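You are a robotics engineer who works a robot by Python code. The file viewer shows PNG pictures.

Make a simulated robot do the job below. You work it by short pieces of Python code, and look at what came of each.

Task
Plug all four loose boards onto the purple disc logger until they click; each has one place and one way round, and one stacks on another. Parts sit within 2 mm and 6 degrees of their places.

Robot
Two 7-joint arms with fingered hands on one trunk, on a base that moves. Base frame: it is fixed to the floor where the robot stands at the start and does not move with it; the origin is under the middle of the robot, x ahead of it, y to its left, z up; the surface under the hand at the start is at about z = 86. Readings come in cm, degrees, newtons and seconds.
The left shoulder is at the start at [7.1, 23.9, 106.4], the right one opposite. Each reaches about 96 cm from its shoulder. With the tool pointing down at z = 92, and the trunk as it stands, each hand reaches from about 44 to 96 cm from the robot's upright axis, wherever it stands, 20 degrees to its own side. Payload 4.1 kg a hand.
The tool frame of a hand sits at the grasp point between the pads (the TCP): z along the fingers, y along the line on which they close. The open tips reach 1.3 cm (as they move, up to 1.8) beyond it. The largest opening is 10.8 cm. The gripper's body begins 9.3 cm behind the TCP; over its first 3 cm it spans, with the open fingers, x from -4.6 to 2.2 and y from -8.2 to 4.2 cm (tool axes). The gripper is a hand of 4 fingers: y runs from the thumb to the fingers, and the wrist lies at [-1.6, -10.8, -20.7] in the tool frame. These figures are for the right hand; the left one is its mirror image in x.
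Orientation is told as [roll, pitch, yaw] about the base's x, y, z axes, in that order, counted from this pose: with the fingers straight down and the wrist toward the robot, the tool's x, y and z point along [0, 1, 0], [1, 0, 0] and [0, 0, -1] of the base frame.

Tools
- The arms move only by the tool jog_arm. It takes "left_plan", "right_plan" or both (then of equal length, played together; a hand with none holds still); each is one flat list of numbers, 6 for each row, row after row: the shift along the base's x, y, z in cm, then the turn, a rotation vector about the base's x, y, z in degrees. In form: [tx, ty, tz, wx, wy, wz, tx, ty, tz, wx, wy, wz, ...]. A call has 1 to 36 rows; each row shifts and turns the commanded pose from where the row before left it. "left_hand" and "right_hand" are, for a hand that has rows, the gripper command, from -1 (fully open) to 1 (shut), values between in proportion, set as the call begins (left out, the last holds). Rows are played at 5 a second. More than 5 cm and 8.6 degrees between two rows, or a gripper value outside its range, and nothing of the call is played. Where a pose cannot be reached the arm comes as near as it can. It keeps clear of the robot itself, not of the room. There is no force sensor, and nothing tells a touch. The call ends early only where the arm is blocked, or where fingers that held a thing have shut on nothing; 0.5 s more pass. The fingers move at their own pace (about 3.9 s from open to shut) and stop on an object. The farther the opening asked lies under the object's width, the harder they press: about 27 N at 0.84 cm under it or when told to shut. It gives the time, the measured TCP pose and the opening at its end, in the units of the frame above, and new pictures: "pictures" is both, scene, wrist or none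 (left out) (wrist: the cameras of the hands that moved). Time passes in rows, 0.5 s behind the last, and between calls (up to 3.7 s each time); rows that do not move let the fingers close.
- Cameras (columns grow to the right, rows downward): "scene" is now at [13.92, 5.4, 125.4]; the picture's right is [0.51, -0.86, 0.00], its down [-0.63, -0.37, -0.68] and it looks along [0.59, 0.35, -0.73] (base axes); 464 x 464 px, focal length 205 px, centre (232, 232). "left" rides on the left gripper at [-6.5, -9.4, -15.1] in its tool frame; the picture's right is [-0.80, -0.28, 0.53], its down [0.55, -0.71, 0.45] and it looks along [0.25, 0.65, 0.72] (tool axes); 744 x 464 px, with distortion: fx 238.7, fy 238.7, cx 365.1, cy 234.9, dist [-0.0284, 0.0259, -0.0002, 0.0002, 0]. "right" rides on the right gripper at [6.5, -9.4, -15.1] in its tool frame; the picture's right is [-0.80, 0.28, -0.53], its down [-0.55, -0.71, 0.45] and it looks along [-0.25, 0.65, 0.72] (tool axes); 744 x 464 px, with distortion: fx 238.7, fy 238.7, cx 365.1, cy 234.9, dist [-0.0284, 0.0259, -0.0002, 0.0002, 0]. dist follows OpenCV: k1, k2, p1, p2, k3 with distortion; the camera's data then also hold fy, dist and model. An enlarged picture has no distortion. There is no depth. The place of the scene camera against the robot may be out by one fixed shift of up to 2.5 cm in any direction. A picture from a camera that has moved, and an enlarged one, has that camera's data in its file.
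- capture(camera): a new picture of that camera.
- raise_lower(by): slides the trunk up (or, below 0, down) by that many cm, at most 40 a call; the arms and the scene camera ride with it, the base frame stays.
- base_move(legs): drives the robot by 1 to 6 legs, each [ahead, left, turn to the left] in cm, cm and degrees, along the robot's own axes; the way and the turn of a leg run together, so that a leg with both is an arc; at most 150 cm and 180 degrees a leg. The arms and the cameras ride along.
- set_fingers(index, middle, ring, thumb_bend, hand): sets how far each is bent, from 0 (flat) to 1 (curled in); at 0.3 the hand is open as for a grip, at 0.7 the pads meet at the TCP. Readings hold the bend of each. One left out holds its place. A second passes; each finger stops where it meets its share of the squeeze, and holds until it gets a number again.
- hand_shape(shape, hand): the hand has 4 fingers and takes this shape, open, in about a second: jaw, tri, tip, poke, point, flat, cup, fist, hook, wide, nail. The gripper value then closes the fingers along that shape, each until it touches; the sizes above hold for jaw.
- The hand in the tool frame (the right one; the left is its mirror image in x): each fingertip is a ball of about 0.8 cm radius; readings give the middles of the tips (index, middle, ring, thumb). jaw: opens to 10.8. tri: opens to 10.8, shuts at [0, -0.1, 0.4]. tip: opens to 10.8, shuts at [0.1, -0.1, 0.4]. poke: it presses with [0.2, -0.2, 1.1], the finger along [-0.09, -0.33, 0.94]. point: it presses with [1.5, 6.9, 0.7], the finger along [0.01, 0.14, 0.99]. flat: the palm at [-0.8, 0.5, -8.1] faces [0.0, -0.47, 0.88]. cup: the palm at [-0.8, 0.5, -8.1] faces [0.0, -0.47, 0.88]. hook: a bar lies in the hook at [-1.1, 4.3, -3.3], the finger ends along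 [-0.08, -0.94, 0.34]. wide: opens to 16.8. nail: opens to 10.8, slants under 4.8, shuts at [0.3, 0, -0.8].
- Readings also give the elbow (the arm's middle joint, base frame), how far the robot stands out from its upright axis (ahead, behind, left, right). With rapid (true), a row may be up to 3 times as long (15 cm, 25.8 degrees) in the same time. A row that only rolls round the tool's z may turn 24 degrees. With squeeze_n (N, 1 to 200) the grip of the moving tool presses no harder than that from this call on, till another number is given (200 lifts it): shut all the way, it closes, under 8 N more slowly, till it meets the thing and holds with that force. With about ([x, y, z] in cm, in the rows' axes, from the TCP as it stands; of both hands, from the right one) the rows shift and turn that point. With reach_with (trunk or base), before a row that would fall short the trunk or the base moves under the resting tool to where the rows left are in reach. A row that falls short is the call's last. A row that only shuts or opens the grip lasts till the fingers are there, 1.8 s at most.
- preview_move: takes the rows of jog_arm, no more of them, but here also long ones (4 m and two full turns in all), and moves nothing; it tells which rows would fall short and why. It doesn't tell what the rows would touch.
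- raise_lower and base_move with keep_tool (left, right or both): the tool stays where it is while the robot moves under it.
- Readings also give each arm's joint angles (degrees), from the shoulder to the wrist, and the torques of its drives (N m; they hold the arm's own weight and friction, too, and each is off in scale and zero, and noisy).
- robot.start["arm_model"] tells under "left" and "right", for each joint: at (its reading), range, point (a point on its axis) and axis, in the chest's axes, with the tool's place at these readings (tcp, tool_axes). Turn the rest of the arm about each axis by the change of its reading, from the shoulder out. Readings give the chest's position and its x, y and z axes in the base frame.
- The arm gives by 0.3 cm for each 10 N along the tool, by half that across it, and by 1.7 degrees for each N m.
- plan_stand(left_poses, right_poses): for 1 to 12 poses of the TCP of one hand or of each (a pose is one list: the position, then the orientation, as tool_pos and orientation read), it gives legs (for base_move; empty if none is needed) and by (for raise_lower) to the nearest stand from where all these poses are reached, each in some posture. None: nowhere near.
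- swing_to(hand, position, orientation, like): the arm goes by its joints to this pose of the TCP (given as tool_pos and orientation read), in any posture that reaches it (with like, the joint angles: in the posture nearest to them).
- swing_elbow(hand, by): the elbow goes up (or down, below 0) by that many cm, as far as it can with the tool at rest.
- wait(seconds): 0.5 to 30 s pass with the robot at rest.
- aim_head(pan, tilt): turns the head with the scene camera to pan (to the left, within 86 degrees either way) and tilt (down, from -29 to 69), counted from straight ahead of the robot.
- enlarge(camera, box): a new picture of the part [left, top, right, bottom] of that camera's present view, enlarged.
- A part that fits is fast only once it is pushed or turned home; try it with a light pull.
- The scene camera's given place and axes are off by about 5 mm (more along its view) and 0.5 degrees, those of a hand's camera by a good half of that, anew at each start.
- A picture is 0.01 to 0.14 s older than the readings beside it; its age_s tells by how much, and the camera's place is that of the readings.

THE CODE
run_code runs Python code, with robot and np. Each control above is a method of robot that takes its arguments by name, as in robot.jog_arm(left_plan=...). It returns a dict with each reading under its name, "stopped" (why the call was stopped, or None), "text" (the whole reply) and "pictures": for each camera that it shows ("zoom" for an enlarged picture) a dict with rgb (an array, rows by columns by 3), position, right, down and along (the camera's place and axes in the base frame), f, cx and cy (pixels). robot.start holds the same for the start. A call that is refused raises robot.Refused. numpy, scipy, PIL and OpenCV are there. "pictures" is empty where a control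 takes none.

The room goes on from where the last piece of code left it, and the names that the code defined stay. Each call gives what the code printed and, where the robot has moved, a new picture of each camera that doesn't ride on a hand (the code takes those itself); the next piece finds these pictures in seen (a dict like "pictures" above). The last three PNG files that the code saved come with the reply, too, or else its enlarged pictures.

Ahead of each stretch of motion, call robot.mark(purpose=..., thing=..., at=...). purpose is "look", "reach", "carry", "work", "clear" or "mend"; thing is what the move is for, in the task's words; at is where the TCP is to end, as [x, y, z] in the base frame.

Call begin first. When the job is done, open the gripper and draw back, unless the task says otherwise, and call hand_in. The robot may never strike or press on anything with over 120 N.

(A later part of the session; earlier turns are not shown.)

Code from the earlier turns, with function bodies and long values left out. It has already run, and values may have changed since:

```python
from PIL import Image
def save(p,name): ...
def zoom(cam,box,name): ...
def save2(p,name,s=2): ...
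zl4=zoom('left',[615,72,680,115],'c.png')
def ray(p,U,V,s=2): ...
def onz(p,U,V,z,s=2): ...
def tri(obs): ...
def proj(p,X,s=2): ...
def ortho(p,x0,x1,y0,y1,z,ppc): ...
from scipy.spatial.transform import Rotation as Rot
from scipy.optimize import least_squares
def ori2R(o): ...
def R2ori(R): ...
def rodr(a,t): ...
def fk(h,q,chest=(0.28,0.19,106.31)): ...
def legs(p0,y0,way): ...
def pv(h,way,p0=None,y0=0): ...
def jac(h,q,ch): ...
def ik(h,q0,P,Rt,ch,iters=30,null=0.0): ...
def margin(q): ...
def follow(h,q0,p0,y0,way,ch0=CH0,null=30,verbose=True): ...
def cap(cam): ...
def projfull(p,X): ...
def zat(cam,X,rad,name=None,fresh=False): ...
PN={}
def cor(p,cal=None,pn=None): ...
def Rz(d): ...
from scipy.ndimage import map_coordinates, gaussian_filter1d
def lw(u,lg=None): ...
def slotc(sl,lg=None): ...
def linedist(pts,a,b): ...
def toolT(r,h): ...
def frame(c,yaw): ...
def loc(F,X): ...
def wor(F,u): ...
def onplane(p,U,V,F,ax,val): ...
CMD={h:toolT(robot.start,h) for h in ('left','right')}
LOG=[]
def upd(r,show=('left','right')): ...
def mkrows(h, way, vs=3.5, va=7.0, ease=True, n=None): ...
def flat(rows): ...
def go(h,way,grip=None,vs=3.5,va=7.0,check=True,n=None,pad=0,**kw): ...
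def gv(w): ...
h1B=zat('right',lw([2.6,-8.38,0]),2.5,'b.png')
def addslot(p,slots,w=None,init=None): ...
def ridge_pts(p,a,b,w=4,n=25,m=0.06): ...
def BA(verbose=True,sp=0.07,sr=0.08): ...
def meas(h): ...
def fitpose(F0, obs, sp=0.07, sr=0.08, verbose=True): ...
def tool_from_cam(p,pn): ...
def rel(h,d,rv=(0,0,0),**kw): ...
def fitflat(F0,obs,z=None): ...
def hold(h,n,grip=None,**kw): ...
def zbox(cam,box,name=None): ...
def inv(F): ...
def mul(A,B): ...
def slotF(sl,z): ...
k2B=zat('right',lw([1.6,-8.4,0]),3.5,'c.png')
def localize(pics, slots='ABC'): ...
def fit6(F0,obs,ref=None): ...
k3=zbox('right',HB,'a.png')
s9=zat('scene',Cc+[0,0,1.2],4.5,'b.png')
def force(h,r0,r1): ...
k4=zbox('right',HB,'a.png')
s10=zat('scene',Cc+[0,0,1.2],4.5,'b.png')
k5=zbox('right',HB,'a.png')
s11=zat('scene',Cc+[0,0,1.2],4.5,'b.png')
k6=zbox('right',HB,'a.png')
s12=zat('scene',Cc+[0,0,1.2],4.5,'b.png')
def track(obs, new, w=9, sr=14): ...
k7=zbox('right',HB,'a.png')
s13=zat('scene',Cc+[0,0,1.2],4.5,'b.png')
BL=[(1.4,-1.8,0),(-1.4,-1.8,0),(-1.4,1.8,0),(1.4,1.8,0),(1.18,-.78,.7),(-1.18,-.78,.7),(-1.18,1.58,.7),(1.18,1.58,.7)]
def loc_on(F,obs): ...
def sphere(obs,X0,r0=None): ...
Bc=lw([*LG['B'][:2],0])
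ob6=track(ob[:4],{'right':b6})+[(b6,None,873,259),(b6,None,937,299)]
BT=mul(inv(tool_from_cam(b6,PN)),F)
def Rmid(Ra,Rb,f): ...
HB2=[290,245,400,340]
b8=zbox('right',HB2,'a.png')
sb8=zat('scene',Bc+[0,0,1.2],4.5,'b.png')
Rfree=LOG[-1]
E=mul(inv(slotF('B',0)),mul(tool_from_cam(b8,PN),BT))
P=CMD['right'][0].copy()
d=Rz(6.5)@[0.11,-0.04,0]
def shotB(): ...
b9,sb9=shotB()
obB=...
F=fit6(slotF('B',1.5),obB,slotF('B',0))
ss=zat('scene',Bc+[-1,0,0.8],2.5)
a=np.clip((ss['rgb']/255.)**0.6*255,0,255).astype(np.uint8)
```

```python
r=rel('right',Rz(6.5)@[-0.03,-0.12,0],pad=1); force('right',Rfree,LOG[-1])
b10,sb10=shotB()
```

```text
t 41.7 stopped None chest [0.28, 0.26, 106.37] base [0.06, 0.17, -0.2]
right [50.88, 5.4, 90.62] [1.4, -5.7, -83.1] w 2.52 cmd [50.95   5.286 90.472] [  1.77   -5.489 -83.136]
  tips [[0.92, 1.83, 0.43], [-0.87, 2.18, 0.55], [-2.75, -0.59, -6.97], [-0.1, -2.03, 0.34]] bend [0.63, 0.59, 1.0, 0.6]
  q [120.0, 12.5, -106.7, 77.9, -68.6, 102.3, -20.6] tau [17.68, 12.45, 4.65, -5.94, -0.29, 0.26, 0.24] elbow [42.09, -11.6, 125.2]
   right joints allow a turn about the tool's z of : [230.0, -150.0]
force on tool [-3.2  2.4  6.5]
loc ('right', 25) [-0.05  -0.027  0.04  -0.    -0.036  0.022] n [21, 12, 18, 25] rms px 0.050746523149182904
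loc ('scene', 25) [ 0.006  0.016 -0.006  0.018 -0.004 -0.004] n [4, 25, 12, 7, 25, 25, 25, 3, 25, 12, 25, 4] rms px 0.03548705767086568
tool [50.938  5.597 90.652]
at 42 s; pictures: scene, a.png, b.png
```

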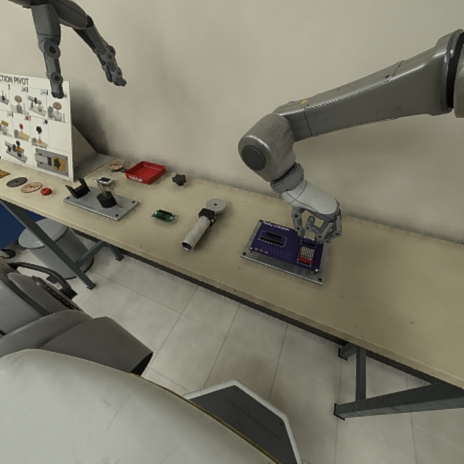

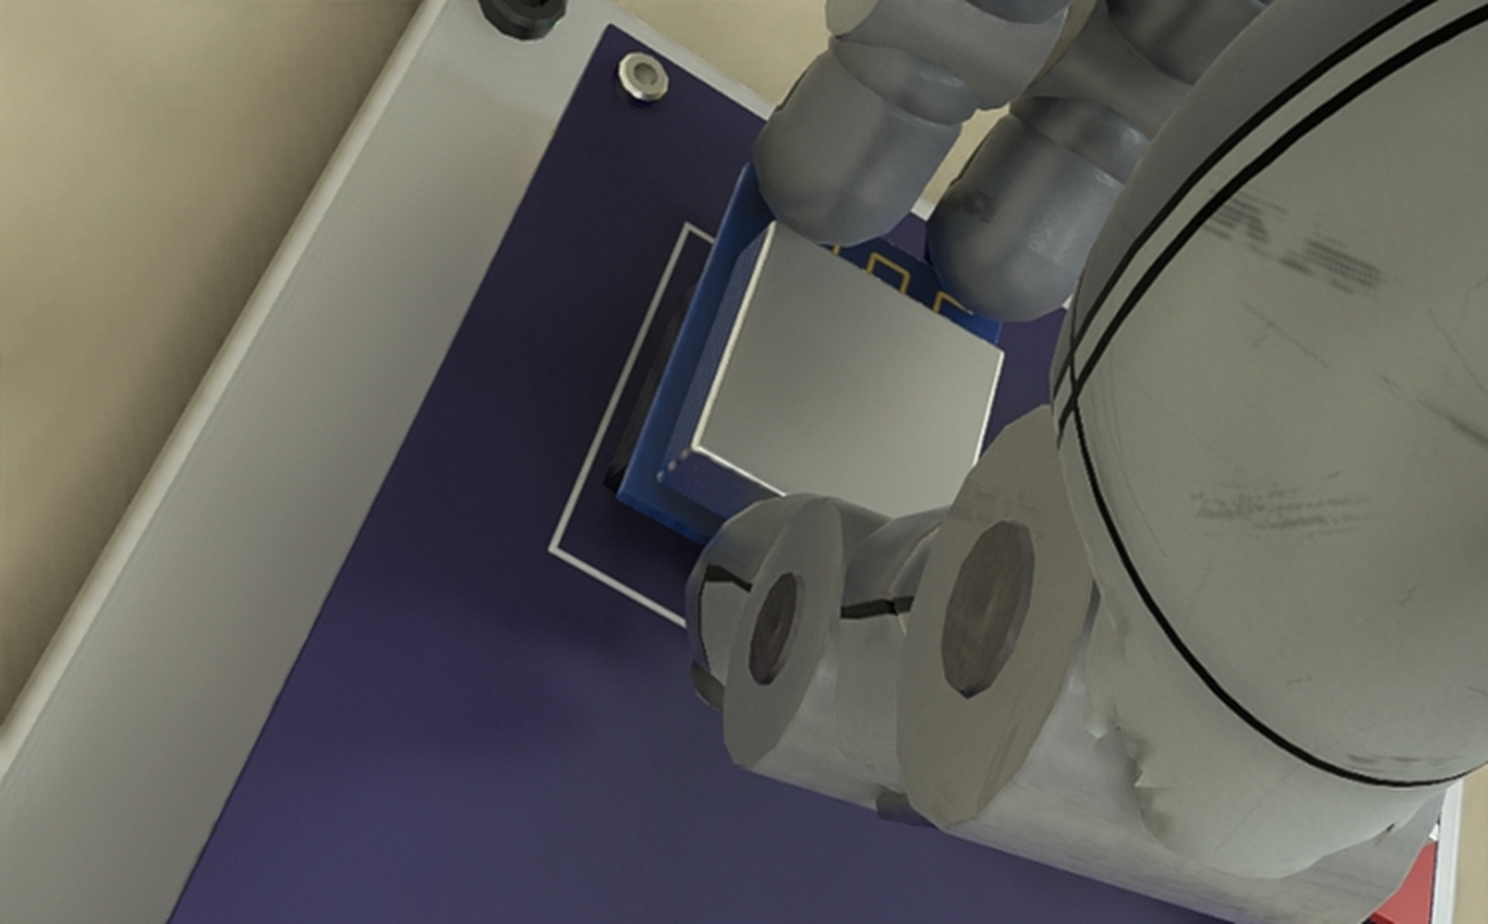

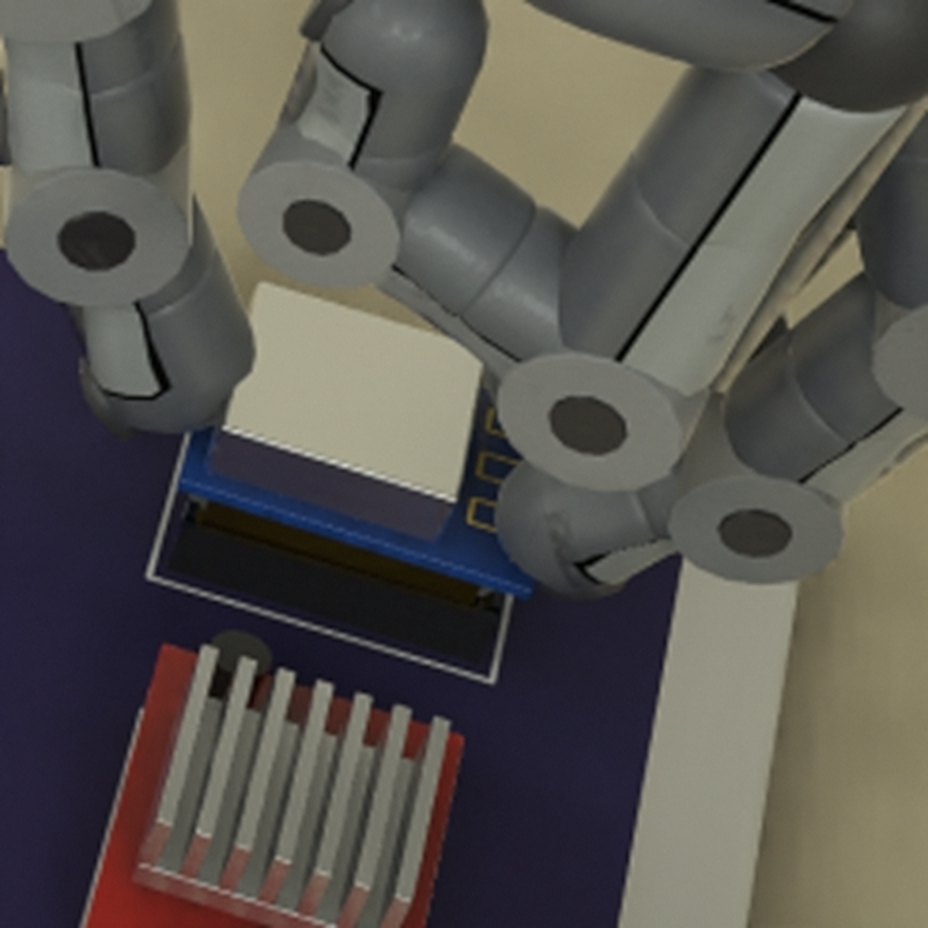

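```python
r=rel('right',[0,0,0.3],pad=1); force('right',Rfree,LOG[-1])
b11,sb11=shotB()
def gam(p,name,g=0.6):
    a=np.clip((p['rgb']/255.)**g*255,0,255).astype(np.uint8); im=Image.fromarray(a); im.resize((im.width*2,im.height*2),Image.LANCZOS).save(name)
ss11=zat('scene',Bc+[-0.5,0,1.2],2.7); gam(ss11,'b.png')
```

```text
t 42.3 stopped None chest [0.43, 0.34, 106.49] base [0.06, 0.17, -0.2]
right [50.94, 5.49, 90.67] [1.4, -5.7, -83.1] w 2.43 cmd [50.95   5.286 90.772] [  1.77   -5.489 -83.136]
  tips [[0.92, 1.83, 0.43], [-0.87, 2.18, 0.55], [-2.75, -0.59, -6.97], [-0.02, -2.12, 0.29]] bend [0.63, 0.6, 1.0, 0.61]
  q [120.1, 12.6, -106.6, 78.1, -68.6, 102.3, -20.6] tau [19.62, 13.43, 6.23, -6.62, 0.24, 1.14, 0.12] elbow [42.16, -11.87, 125.2]
   right joints allow a turn about the tool's z of : [230.0, -150.0]
force on tool [-0.7  2.1 -0.2]
loc ('right', 26) [-0.033 -0.004  0.058 -0.005 -0.009  0.019] n [19, 12, 16, 25] rms px 0.033377661288742644
loc ('scene', 26) [ 0.001  0.025 -0.003  0.023 -0.001 -0.011] n [3, 25, 13, 7, 25, 25, 25, 3, 25, 13, 3, 25, 4] rms px 0.045230830712995176
tool [51.016  5.547 90.732]
at 42 s; pictures: scene, a.png, b.png
```

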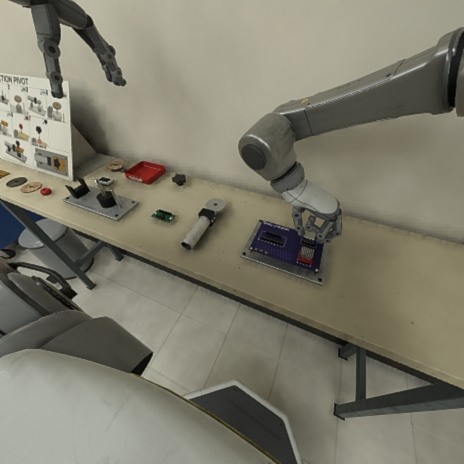

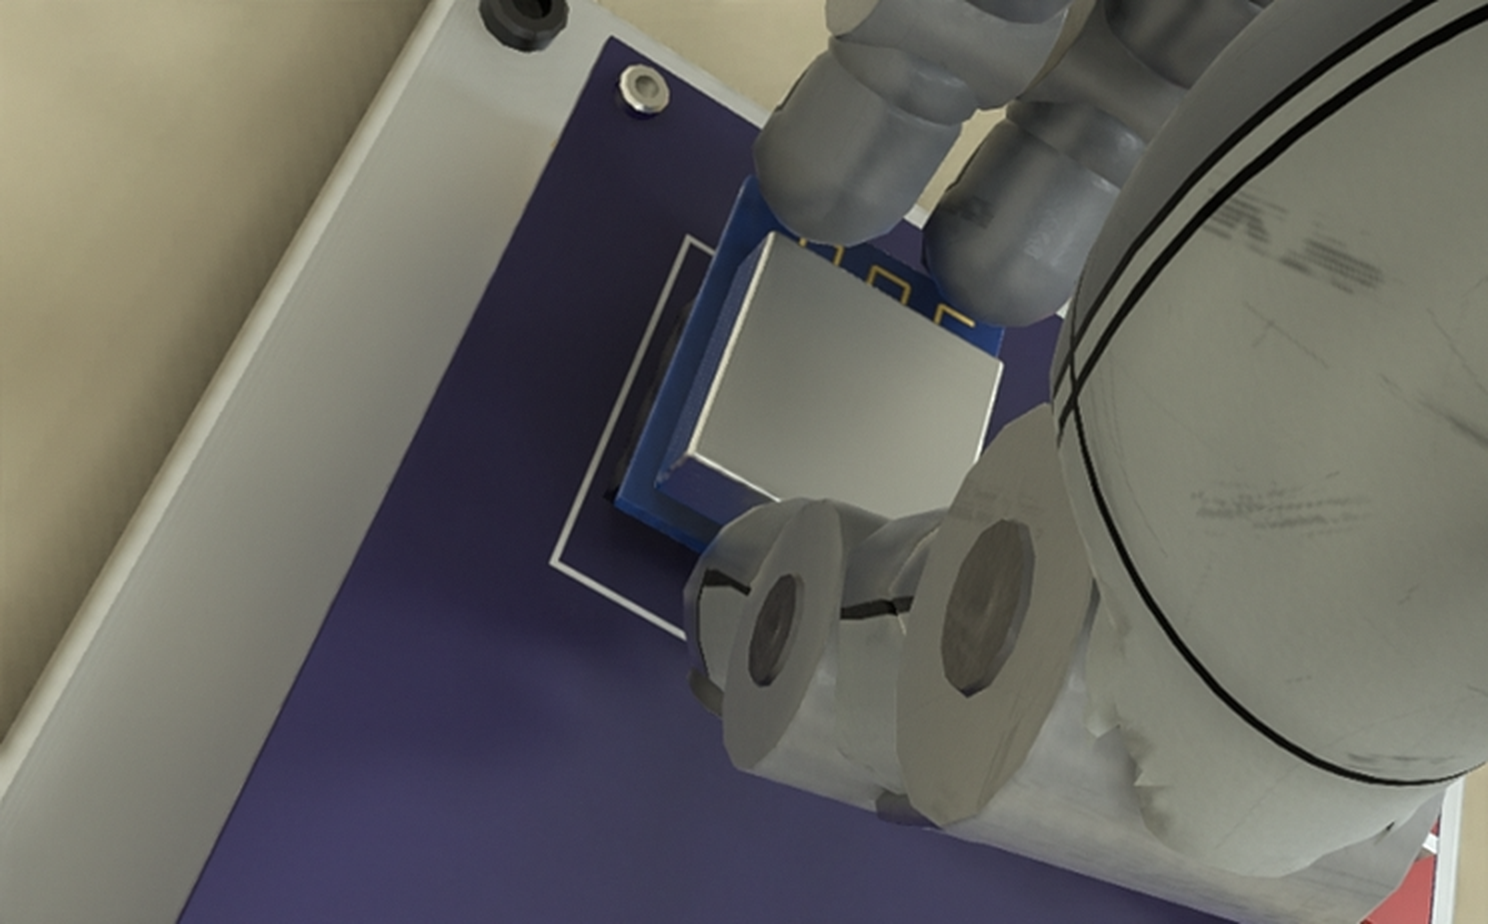

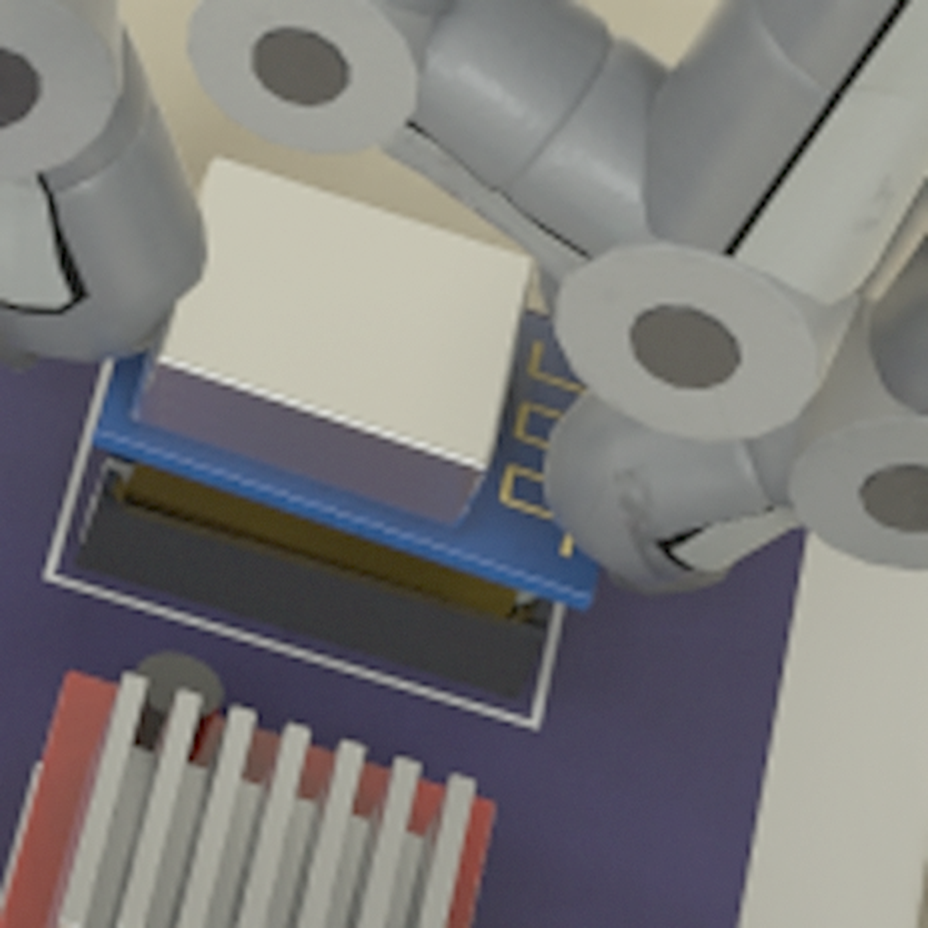

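```python
def edgefit(F0,items,ref=None,draw=None,it=(4,2.5,2)):
    # items: list of (pic,[(a,b,s0,s1),...]) model edges
    F=F0
    for w in it:
        ob=[]
        for p,edges in items:
            q=cor(p); im=(p['rgb']/255.)**0.7*255; sc=q['f']/((F[0]-q['position'])@q['along'])/60
            for e in edges:
                a,b=np.array(e[0],float),np.array(e[1],float); s0,s1=e[2:] if len(e)>2 else (.08,.92)
                A,B=proj(q,wor(F,[a,b]),1); t=(B-A)/np.linalg.norm(B-A); nn=np.array([-t[1],t[0]]); pts=[]
                ss=np.arange(-w*sc-1,w*sc+1.01,.2)
                for s in np.linspace(s0,s1,14):
                    c=A+(B-A)*s
                    if not(8<c[0]<im.shape[1]-8 and 8<c[1]<im.shape[0]-8): continue
                    pr=np.array([np.mean([map_coordinates(im[...,ch],[c[1]+k*t[1]+ss*nn[1]-.5,c[0]+k*t[0]+ss*nn[0]-.5],order=1) for k in (-2,-1,0,1,2)],0) for ch in range(3)])
                    g=np.linalg.norm(gaussian_filter1d(pr,3,axis=1,order=1),axis=0); j=g.argmax()
                    if 3<j<len(ss)-4 and g[j]>0.8: pts.append(c+nn*ss[j])
                if len(pts)>3: ob.append((q,a,b,np.array(pts),p))
        def un(x): return (F[0]+x[:3],Rot.from_rotvec(np.radians(x[3:6])).as_matrix()@F[1])
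        def rs(x): return [linedist(pts,*proj(q,wor(un(x),[a,b]),1)) for q,a,b,pts,p in ob]
        s=least_squares(lambda x:np.concatenate(rs(x)),np.zeros(6),loss='soft_l1',f_scale=0.7); rr=rs(s.x); F=un(s.x)
    print('edge res',[round(float(v.mean()),1) for v in rr])
    if ref is not None:
        E=mul(inv(ref),F); print('in ref',E[0],Rot.from_matrix(E[1]).as_euler('xyz',degrees=True))
    return F
def box(x0,x1,y0,y1,z): # edges named by side
    return {'+x':((x1,y0,z),(x1,y1,z)),'-x':((x0,y0,z),(x0,y1,z)),'+y':((x0,y1,z),(x1,y1,z)),'-y':((x0,y0,z),(x1,y0,z))}
e_=0.012
canT=box(-1.2+e_,1.2-e_,-.8+e_,1.6-e_,.7-e_); pT=box(-1.4+e_,1.4-e_,-1.8+e_,1.8-e_,-e_); pB=box(-1.4+e_,1.4-e_,-1.8+e_,1.8-e_,-.16+e_); canB=box(-1.2+e_,1.2-e_,-.8+e_,1.6-e_,e_)
EH=[canT['-y']+(.1,.7),canT['-x']+(.05,.4),pB['+x']+(.2,.9),pB['+y']+(.7,.95),canB['+x']]
ES=[canT['+x'],canT['-y'],pB['-x'],canB['-x'],canT['+y']+(.03,.2)]
obB=[(b11,BL[i],*u) for i,u in {3:(613,502),4:(772,231),5:(1003,363),7:(691,454)}.items()]+[(ss11,BL[i],*u) for i,u in {2:(93,432),1:(594,600),7:(214,157),6:(157,360),5:(484,467),4:(534,259)}.items()]
F=fit6(slotF('B',1.5),obB,slotF('B',0))
F=edgefit(F,[(b11,EH),(ss11,ES)],slotF('B',0)); print('blade tips',loc(slotF('B',0),wor(F,[[-.9,1.4,-.86],[-.9,-1.4,-.86],[.9,.8,-.86],[.9,-.8,-.86]])))
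Fblue=F
Fh=edgefit(mul(slotF('B',0),frame([-.11,.04,1.95],0)),[(b8,EH),(sb8,ES)],slotF('B',0))
sT=box(-1.2+e_,1.2-e_,-1.2+e_,1.2-e_,1-e_); rT=box(-2+e_,2-e_,-1.5+e_,1.5-e_,-e_); rB=box(-2+e_,2-e_,-1.5+e_,1.5-e_,-.16+e_)
RH=[rB['+x'],rB['+y']+(.72,.95),sT['-y']+(.3,.9),rT['-y']+(.9,.98)]; RS=[rB['-x'],rT['-y']+(.03,.17),rT['+y']+(.03,.35),sT['-y']+(.55,.9)]
for k,s,z in ((k3,s9,1.32),(k4,s10,1.03),(k5,s11,.99),(k6,s12,.97),(k7,s13,1.0)): edgefit(slotF('C',z),[(k,RH),(s,RS)],slotF('C',0))
```

```text
px [ 4.7 -2.6  1.3 -0.  -2.4  0.9 -2.8 -0.8  1.1  2.2 -2.3 -1.4 -0.1  1.3
  0.3 -1.   0.8 -1.1 -2.3  0.3]
in ref [0.06  0.012 1.405] [ 1.909  2.731 -0.468]
edge res [0.2, -1.0, 0.7, -0.5, 0.1, 0.2, -0.3, -1.3, 0.9, 0.6]
in ref [0.055 0.013 1.431] [ 2.835  3.207 -0.03 ]
blade tips [[-0.887  1.454  0.693]
 [-0.896 -1.343  0.554]
 [ 0.908  0.854  0.562]
 [ 0.903 -0.744  0.483]]
edge res [0.1, -0.7, 0.9, -0.4, 0.0, 0.2, -0.1, -0.9, 0.5, 0.4]
in ref [-0.124  0.043  1.943] [-0.425  0.42   0.04 ]
edge res [0.2, -0.7, 1.2, 0.0, -0.4, 0.2, -1.5, 1.1]
in ref [ 0.014 -0.031  1.315] [1.008 0.049 0.39 ]
edge res [0.2, -0.6, 1.3, -0.1, -0.4, 0.3, -1.9, 1.2]
in ref [ 0.017 -0.029  1.048] [ 1.033 -0.225  0.179]
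edge res [0.2, -0.6, 1.4, 0.0, -0.4, 0.3, -1.6, 1.0]
in ref [ 0.017 -0.02   1.003] [ 0.282 -0.281 -0.028]
edge res [0.2, -0.4, 1.4, -0.2, -0.5, 0.3, -1.2, 0.5]
in ref [ 0.021 -0.005  0.995] [ 0.302 -0.526  0.097]
edge res [0.2, -0.5, 1.2, -0.0, -0.4, 0.3, -1.4, 0.6]
in ref [ 0.015 -0.002  1.017] [0.236 0.204 0.073]
at 42 s; pictures: none, as the robot has not moved
```

```python
SB=slotF('B',0)
print('blade',onplane(ss11,120,497,SB,0,-0.98),onplane(ss11,512,620,SB,0,-0.98),onplane(ss11,136,464,SB,0,-0.96),onplane(ss11,520,592,SB,0,-0.96))
print('socket',onplane(ss11,101,497,SB,0,-1.19),onplane(ss11,548,633,SB,0,-1.19),onplane(ss11,76,566,SB,0,-1.19),onplane(ss11,525,698,SB,0,-1.19))
H=slotF('B',0)
print('end wall top',[onplane(h1B,*u,H,2,0.7) for u in [(777,790),(814,806),(826,786),(789,772)]])
print('side wall top',[onplane(h1B,*u,H,2,0.7) for u in [(746,778),(764,785),(828,813),(843,819)]])
for a,b in [((1176,176),(860,258)),((1213,192),(888,275)),((1203,207),(880,292)),((1168,191),(851,274)),((1195,223),(868,305)),((1163,210),(845,290))]: print(loc(H,tri([(cor(h1B),*a),(cor(k2B),*b)])[0]))
def crop(p,box,name,s=6,g=0.55):
    a=np.clip((p['rgb']/255.)**g*255,0,255).astype(np.uint8); im=Image.fromarray(a).crop([v//2 for v in box]); im.resize((im.width*s,im.height*s),Image.LANCZOS).save(name)
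crop(h1B,[700,660,920,860],'a.png',8); crop(ss11,[40,380,260,600],'b.png',8); crop(zl4,[480,540,860,680],'c.png',7)
```

```text
blade [-0.98   1.477  0.629] [-0.98  -1.394  0.579] [-0.96   1.452  0.994] [-0.96  -1.368  0.864]
socket [-1.19   1.617  0.785] [-1.19  -1.627  0.772] [-1.19   1.612 -0.004] [-1.19  -1.669  0.044]
end wall top [array([-0.784,  1.614,  0.7  ]), array([-1.011,  1.625,  0.7  ]), array([-1.006,  1.535,  0.7  ]), array([-0.784,  1.531,  0.7  ])]
side wall top [array([-0.6  ,  1.609,  0.7  ]), array([-0.707,  1.612,  0.7  ]), array([-1.1  ,  1.633,  0.7  ]), array([-1.191,  1.636,  0.7  ])]
[-0.752 -1.611  0.613]
[-1.013 -1.611  0.628]
[-1.031 -1.519  0.499]
[-0.77  -1.524  0.478]
[-1.034 -1.429  0.38 ]
[-0.811 -1.425  0.388]
at 42 s; pictures: a.png, b.png, c.png
```

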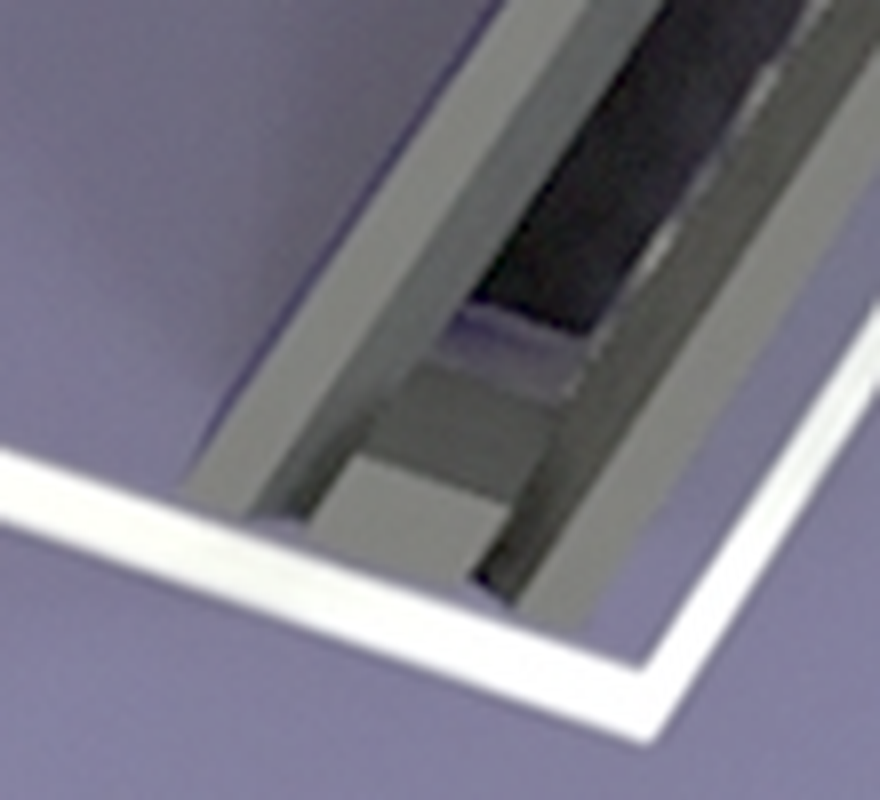

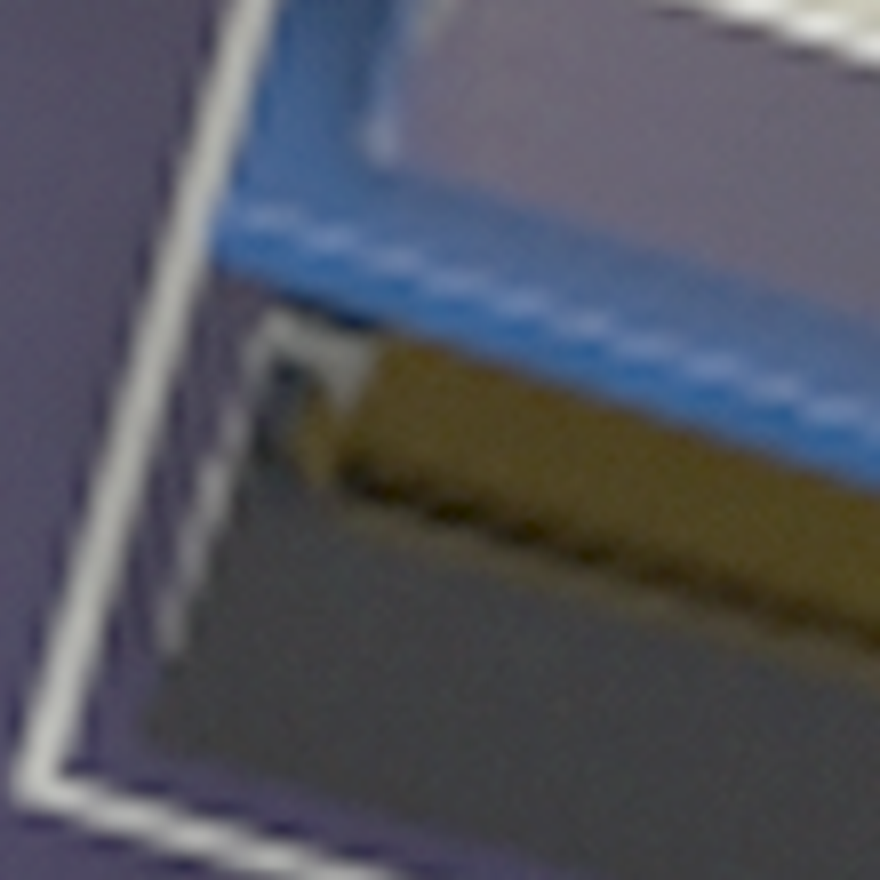

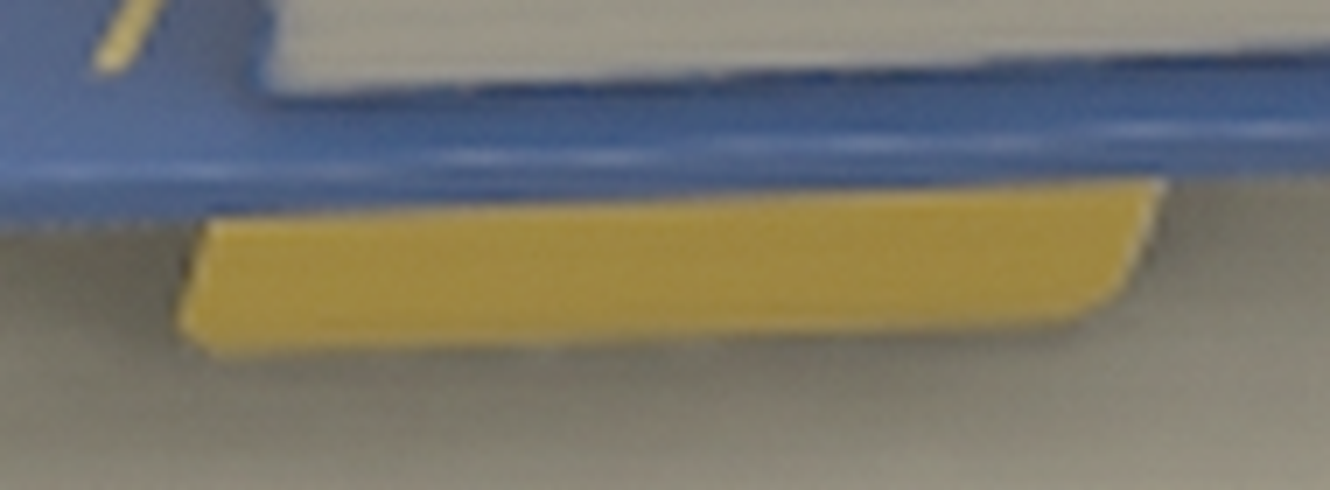

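```python
r=rel('right',Rz(6.5)@[-0.04,0.05,-0.85],n=4); force('right',Rfree,LOG[-1])
b12,sb12=shotB(); ss12=zat('scene',Bc+[-0.5,0,1.2],2.7); gam(ss12,'b.png')
```

```text
t 43.4 stopped None chest [0.28, 0.32, 106.43] base [0.06, 0.17, -0.2]
right [50.97, 5.55, 90.26] [1.6, -5.6, -83.0] w 2.38 cmd [50.904  5.332 89.922] [  1.77   -5.489 -83.136]
  tips [[0.92, 1.83, 0.43], [-1.01, 1.73, 0.26], [-2.75, -0.59, -6.97], [-0.15, -1.96, 0.31]] bend [0.63, 0.64, 1.0, 0.61]
  q [119.6, 12.3, -106.8, 77.9, -68.8, 102.1, -20.4] tau [16.73, 11.3, 4.32, -5.74, -0.21, 0.2, 0.17] elbow [42.41, -11.74, 125.01]
   right joints allow a turn about the tool's z of : [230.0, -150.0]
force on tool [-2.8  2.8  8.3]
loc ('right', 27) [-0.043 -0.019  0.055  0.022 -0.134 -0.075] n [19, 10, 17, 25] rms px 0.03964341881948944
loc ('scene', 27) [-0.002  0.018 -0.01   0.018 -0.003 -0.004] n [4, 25, 8, 7, 25, 25, 25, 3, 24, 8, 3, 25, 4] rms px 0.03992993841859491
tool [50.94   5.567 90.275]
at 43 s; pictures: scene, a.png, b.png
```

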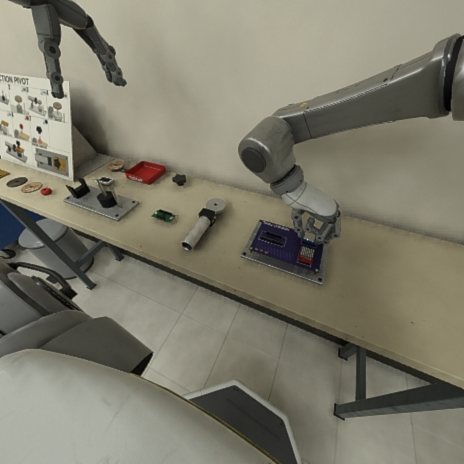

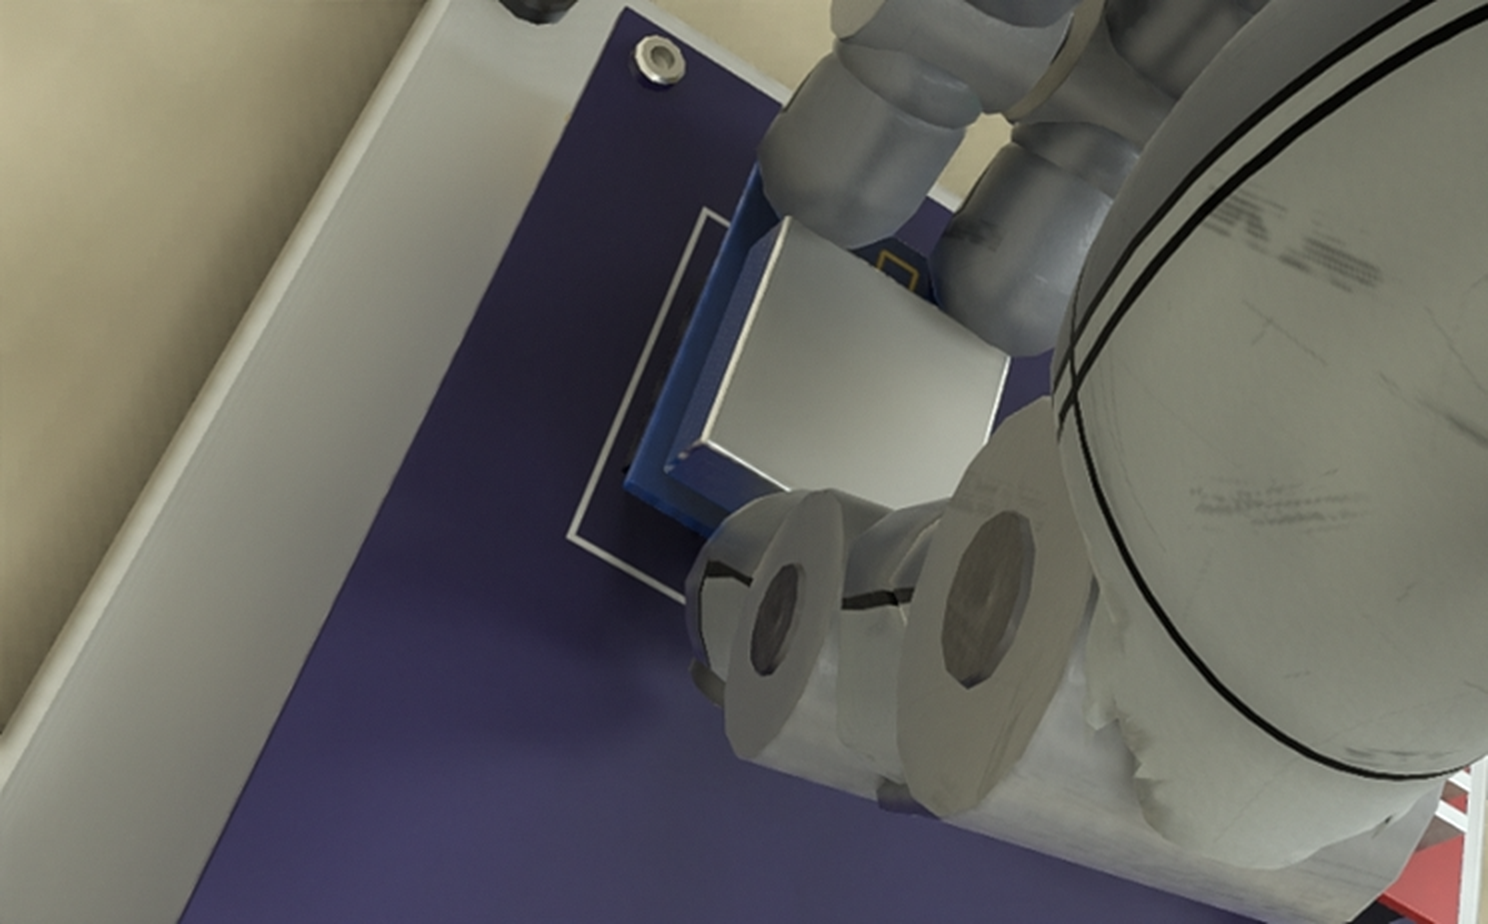

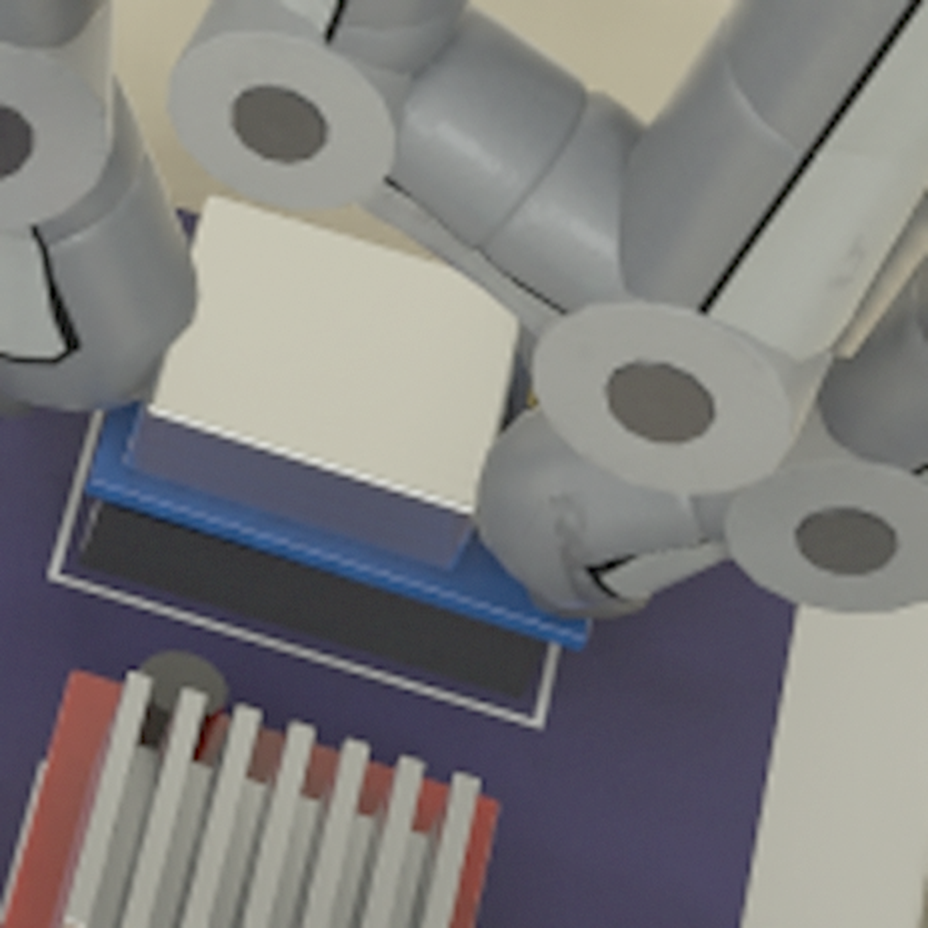

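```python
obB=[(b12,BL[i],*u) for i,u in {3:(625,481),4:(788,216),5:(1011,356),7:(705,439)}.items()]+[(ss12,BL[i],*u) for i,u in {2:(86,481),1:(588,635),7:(209,196),6:(150,408),5:(474,513)}.items()]
F=fit6(slotF('B',1.1),obB,SB); ES2=[canT['+x']+(.5,.8),canT['-y']+(.5,.85),pB['-x'],canB['-x'],canT['+y']+(.03,.2)]; EH2=[canT['-y']+(.4,.65)]+EH[1:]
F=edgefit(F,[(b12,EH2),(ss12,ES2)],SB)
r=rel('right',[0,0,-0.85],n=4); force('right',Rfree,LOG[-1])
b13,sb13=shotB(); ss13=zat('scene',Bc+[-0.5,0,1.2],2.7); gam(ss13,'b.png')
F=edgefit(slotF('B',1.0),[(b13,EH2),(ss13,ES2)],SB,it=(5,3,2))
```

```text
px [ 2.8  0.9  2.  -0.7 -2.   0.3 -3.   1.4  2.4  0.5 -1.8  2.4  1.2 -0.9
 -1.9  0.4  1.8 -3.2]
in ref [ 0.007 -0.038  1.077] [ 0.342 -0.646 -0.629]
edge res [0.4, -0.7, 0.6, -0.3, 0.1, 0.1, -0.7, -1.2, 0.6, 0.5]
in ref [-0.001 -0.042  1.091] [ 0.946 -0.18  -0.165]
t 44.4 stopped None chest [0.21, 0.36, 106.55] base [0.06, 0.17, -0.2]
right [50.94, 5.5, 90.14] [2.0, -6.1, -83.2] w 2.64 cmd [50.904  5.332 89.072] [  1.77   -5.489 -83.136]
  tips [[0.86, 1.68, 0.34], [-1.0, 1.69, 0.18], [-2.75, -0.59, -6.97], [-0.08, -1.94, 0.12]] bend [0.64, 0.64, 1.0, 0.6]
  q [119.6, 12.0, -107.0, 77.8, -69.1, 102.2, -20.1] tau [7.78, 6.25, 1.94, -3.69, 0.69, -2.28, -0.09] elbow [42.48, -11.34, 124.82]
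   right joints allow a turn about the tool's z of : [230.0, -150.0]
force on tool [-0.7  0.8 27.4]
loc ('right', 28) [ 0.016  0.071 -0.008 -0.033 -0.05  -0.049] n [19, 10, 16, 24] rms px 0.0451233643069997
loc ('scene', 28) [ 0.011  0.003  0.009  0.008 -0.012  0.002] n [3, 25, 8, 7, 25, 25, 25, 24, 7, 25, 4] rms px 0.03218031016459065
tool [50.93   5.492 90.151]
edge res [0.3, -0.6, 0.7, -0.2, 0.1, -0.4, -0.8, -1.2, 0.5, 0.5]
in ref [-0.003 -0.048  1.045] [ 0.877  0.315 -0.527]
at 44 s; pictures: scene, a.png, b.png
```

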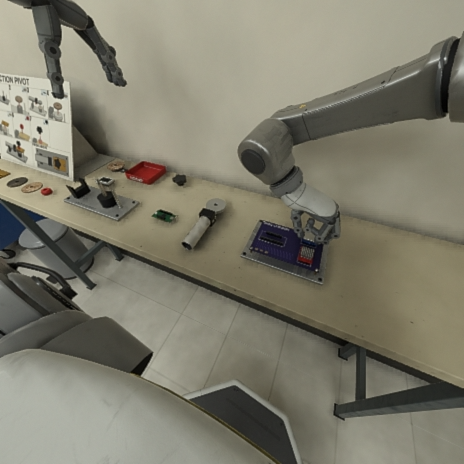

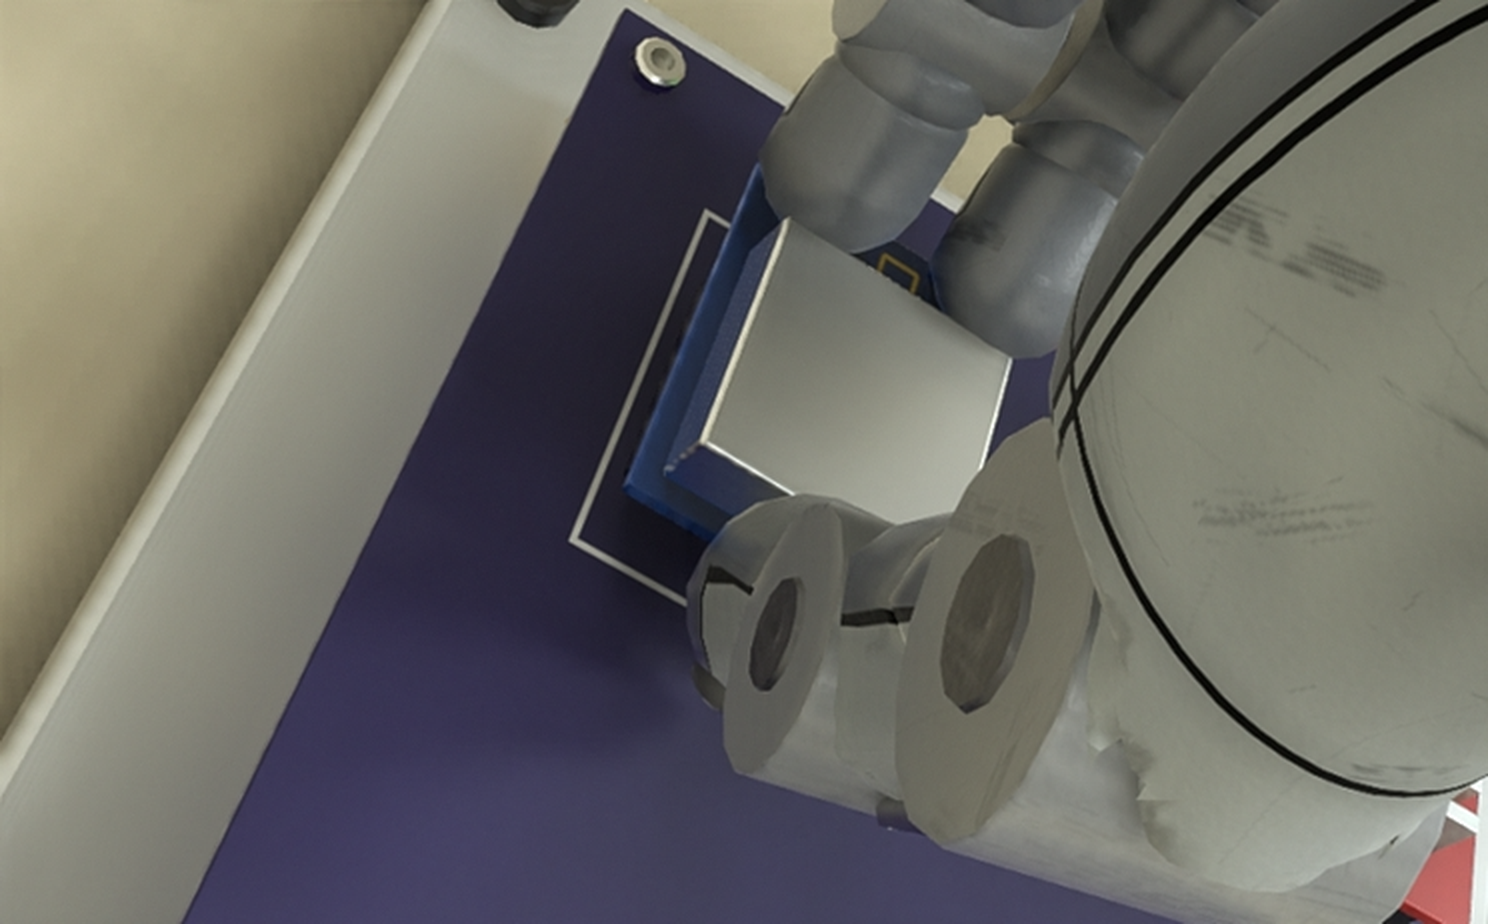

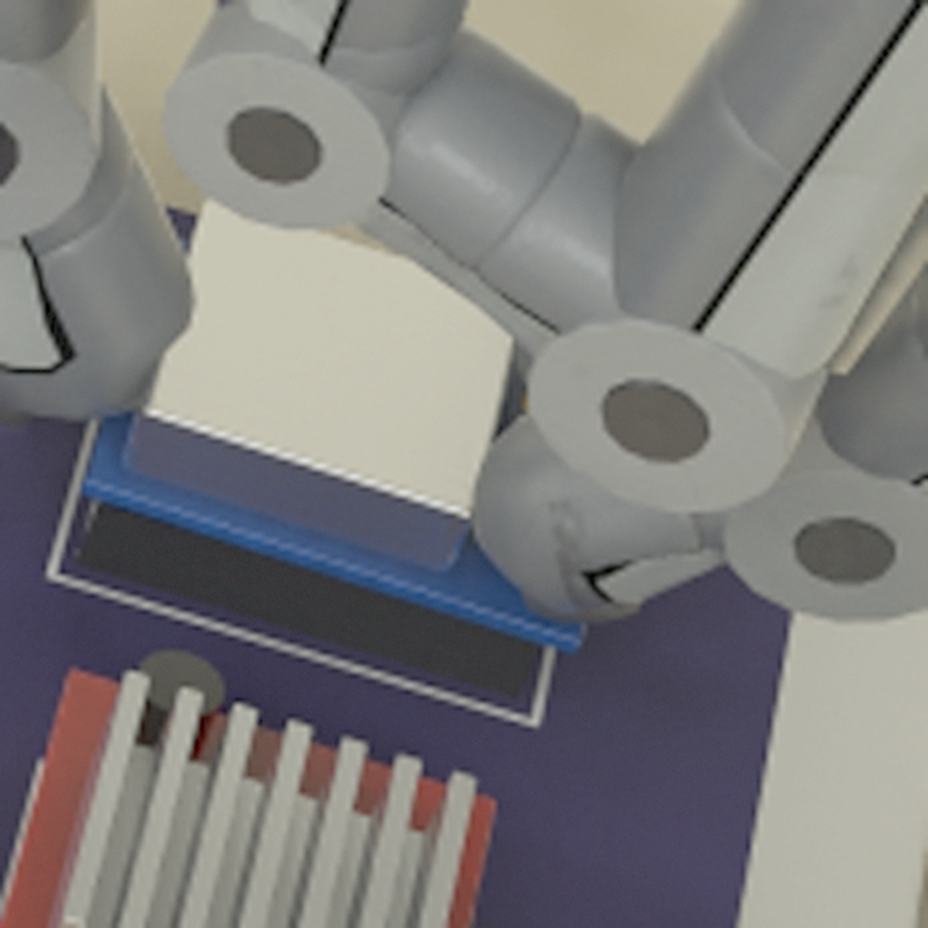

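```python
r=rel('right',[0,0.06,-0.65],n=3); force('right',Rfree,LOG[-1])
b14,sb14=shotB(); ss14=zat('scene',Bc+[-0.5,0,1.2],2.7); gam(ss14,'b.png')
F=edgefit(slotF('B',1.0),[(b14,EH2),(ss14,ES2[1:])],SB,it=(5,3,2))
```

```text
t 45.3 stopped None chest [-0.05, 0.34, 106.45] base [0.06, 0.17, -0.2]
right [50.78, 5.39, 90.11] [2.1, -6.5, -83.2] w 2.82 cmd [50.904  5.392 88.422] [  1.77   -5.489 -83.136]
  tips [[0.86, 1.68, 0.34], [-0.88, 1.73, 0.19], [-2.75, -0.59, -6.97], [-0.08, -1.94, 0.12]] bend [0.64, 0.64, 1.0, 0.59]
  q [119.5, 11.6, -107.1, 77.5, -69.2, 102.4, -20.0] tau [2.6, 2.25, 0.55, -1.04, 1.82, -3.87, -0.4] elbow [42.2, -11.19, 124.46]
   right joints allow a turn about the tool's z of : [260.0, -150.0]
force on tool [ 3.  -0.2 41. ]
loc ('right', 29) [ 0.034 -0.011  0.014 -0.004 -0.009 -0.019] n [24, 9, 17, 24] rms px 0.04201304150361102
loc ('scene', 29) [ 0.008  0.024  0.006  0.035  0.005 -0.016] n [4, 25, 8, 7, 25, 25, 25, 3, 22, 6, 25, 4] rms px 0.04824648578443158
tool [50.912  5.512 90.088]
edge res [0.4, -0.5, 0.7, -0.2, 0.1, -0.8, -1.1, 0.6, 0.4]
in ref [-0.006 -0.046  1.038] [ 1.093  0.729 -0.91 ]
at 45 s; pictures: scene, a.png, b.png
```

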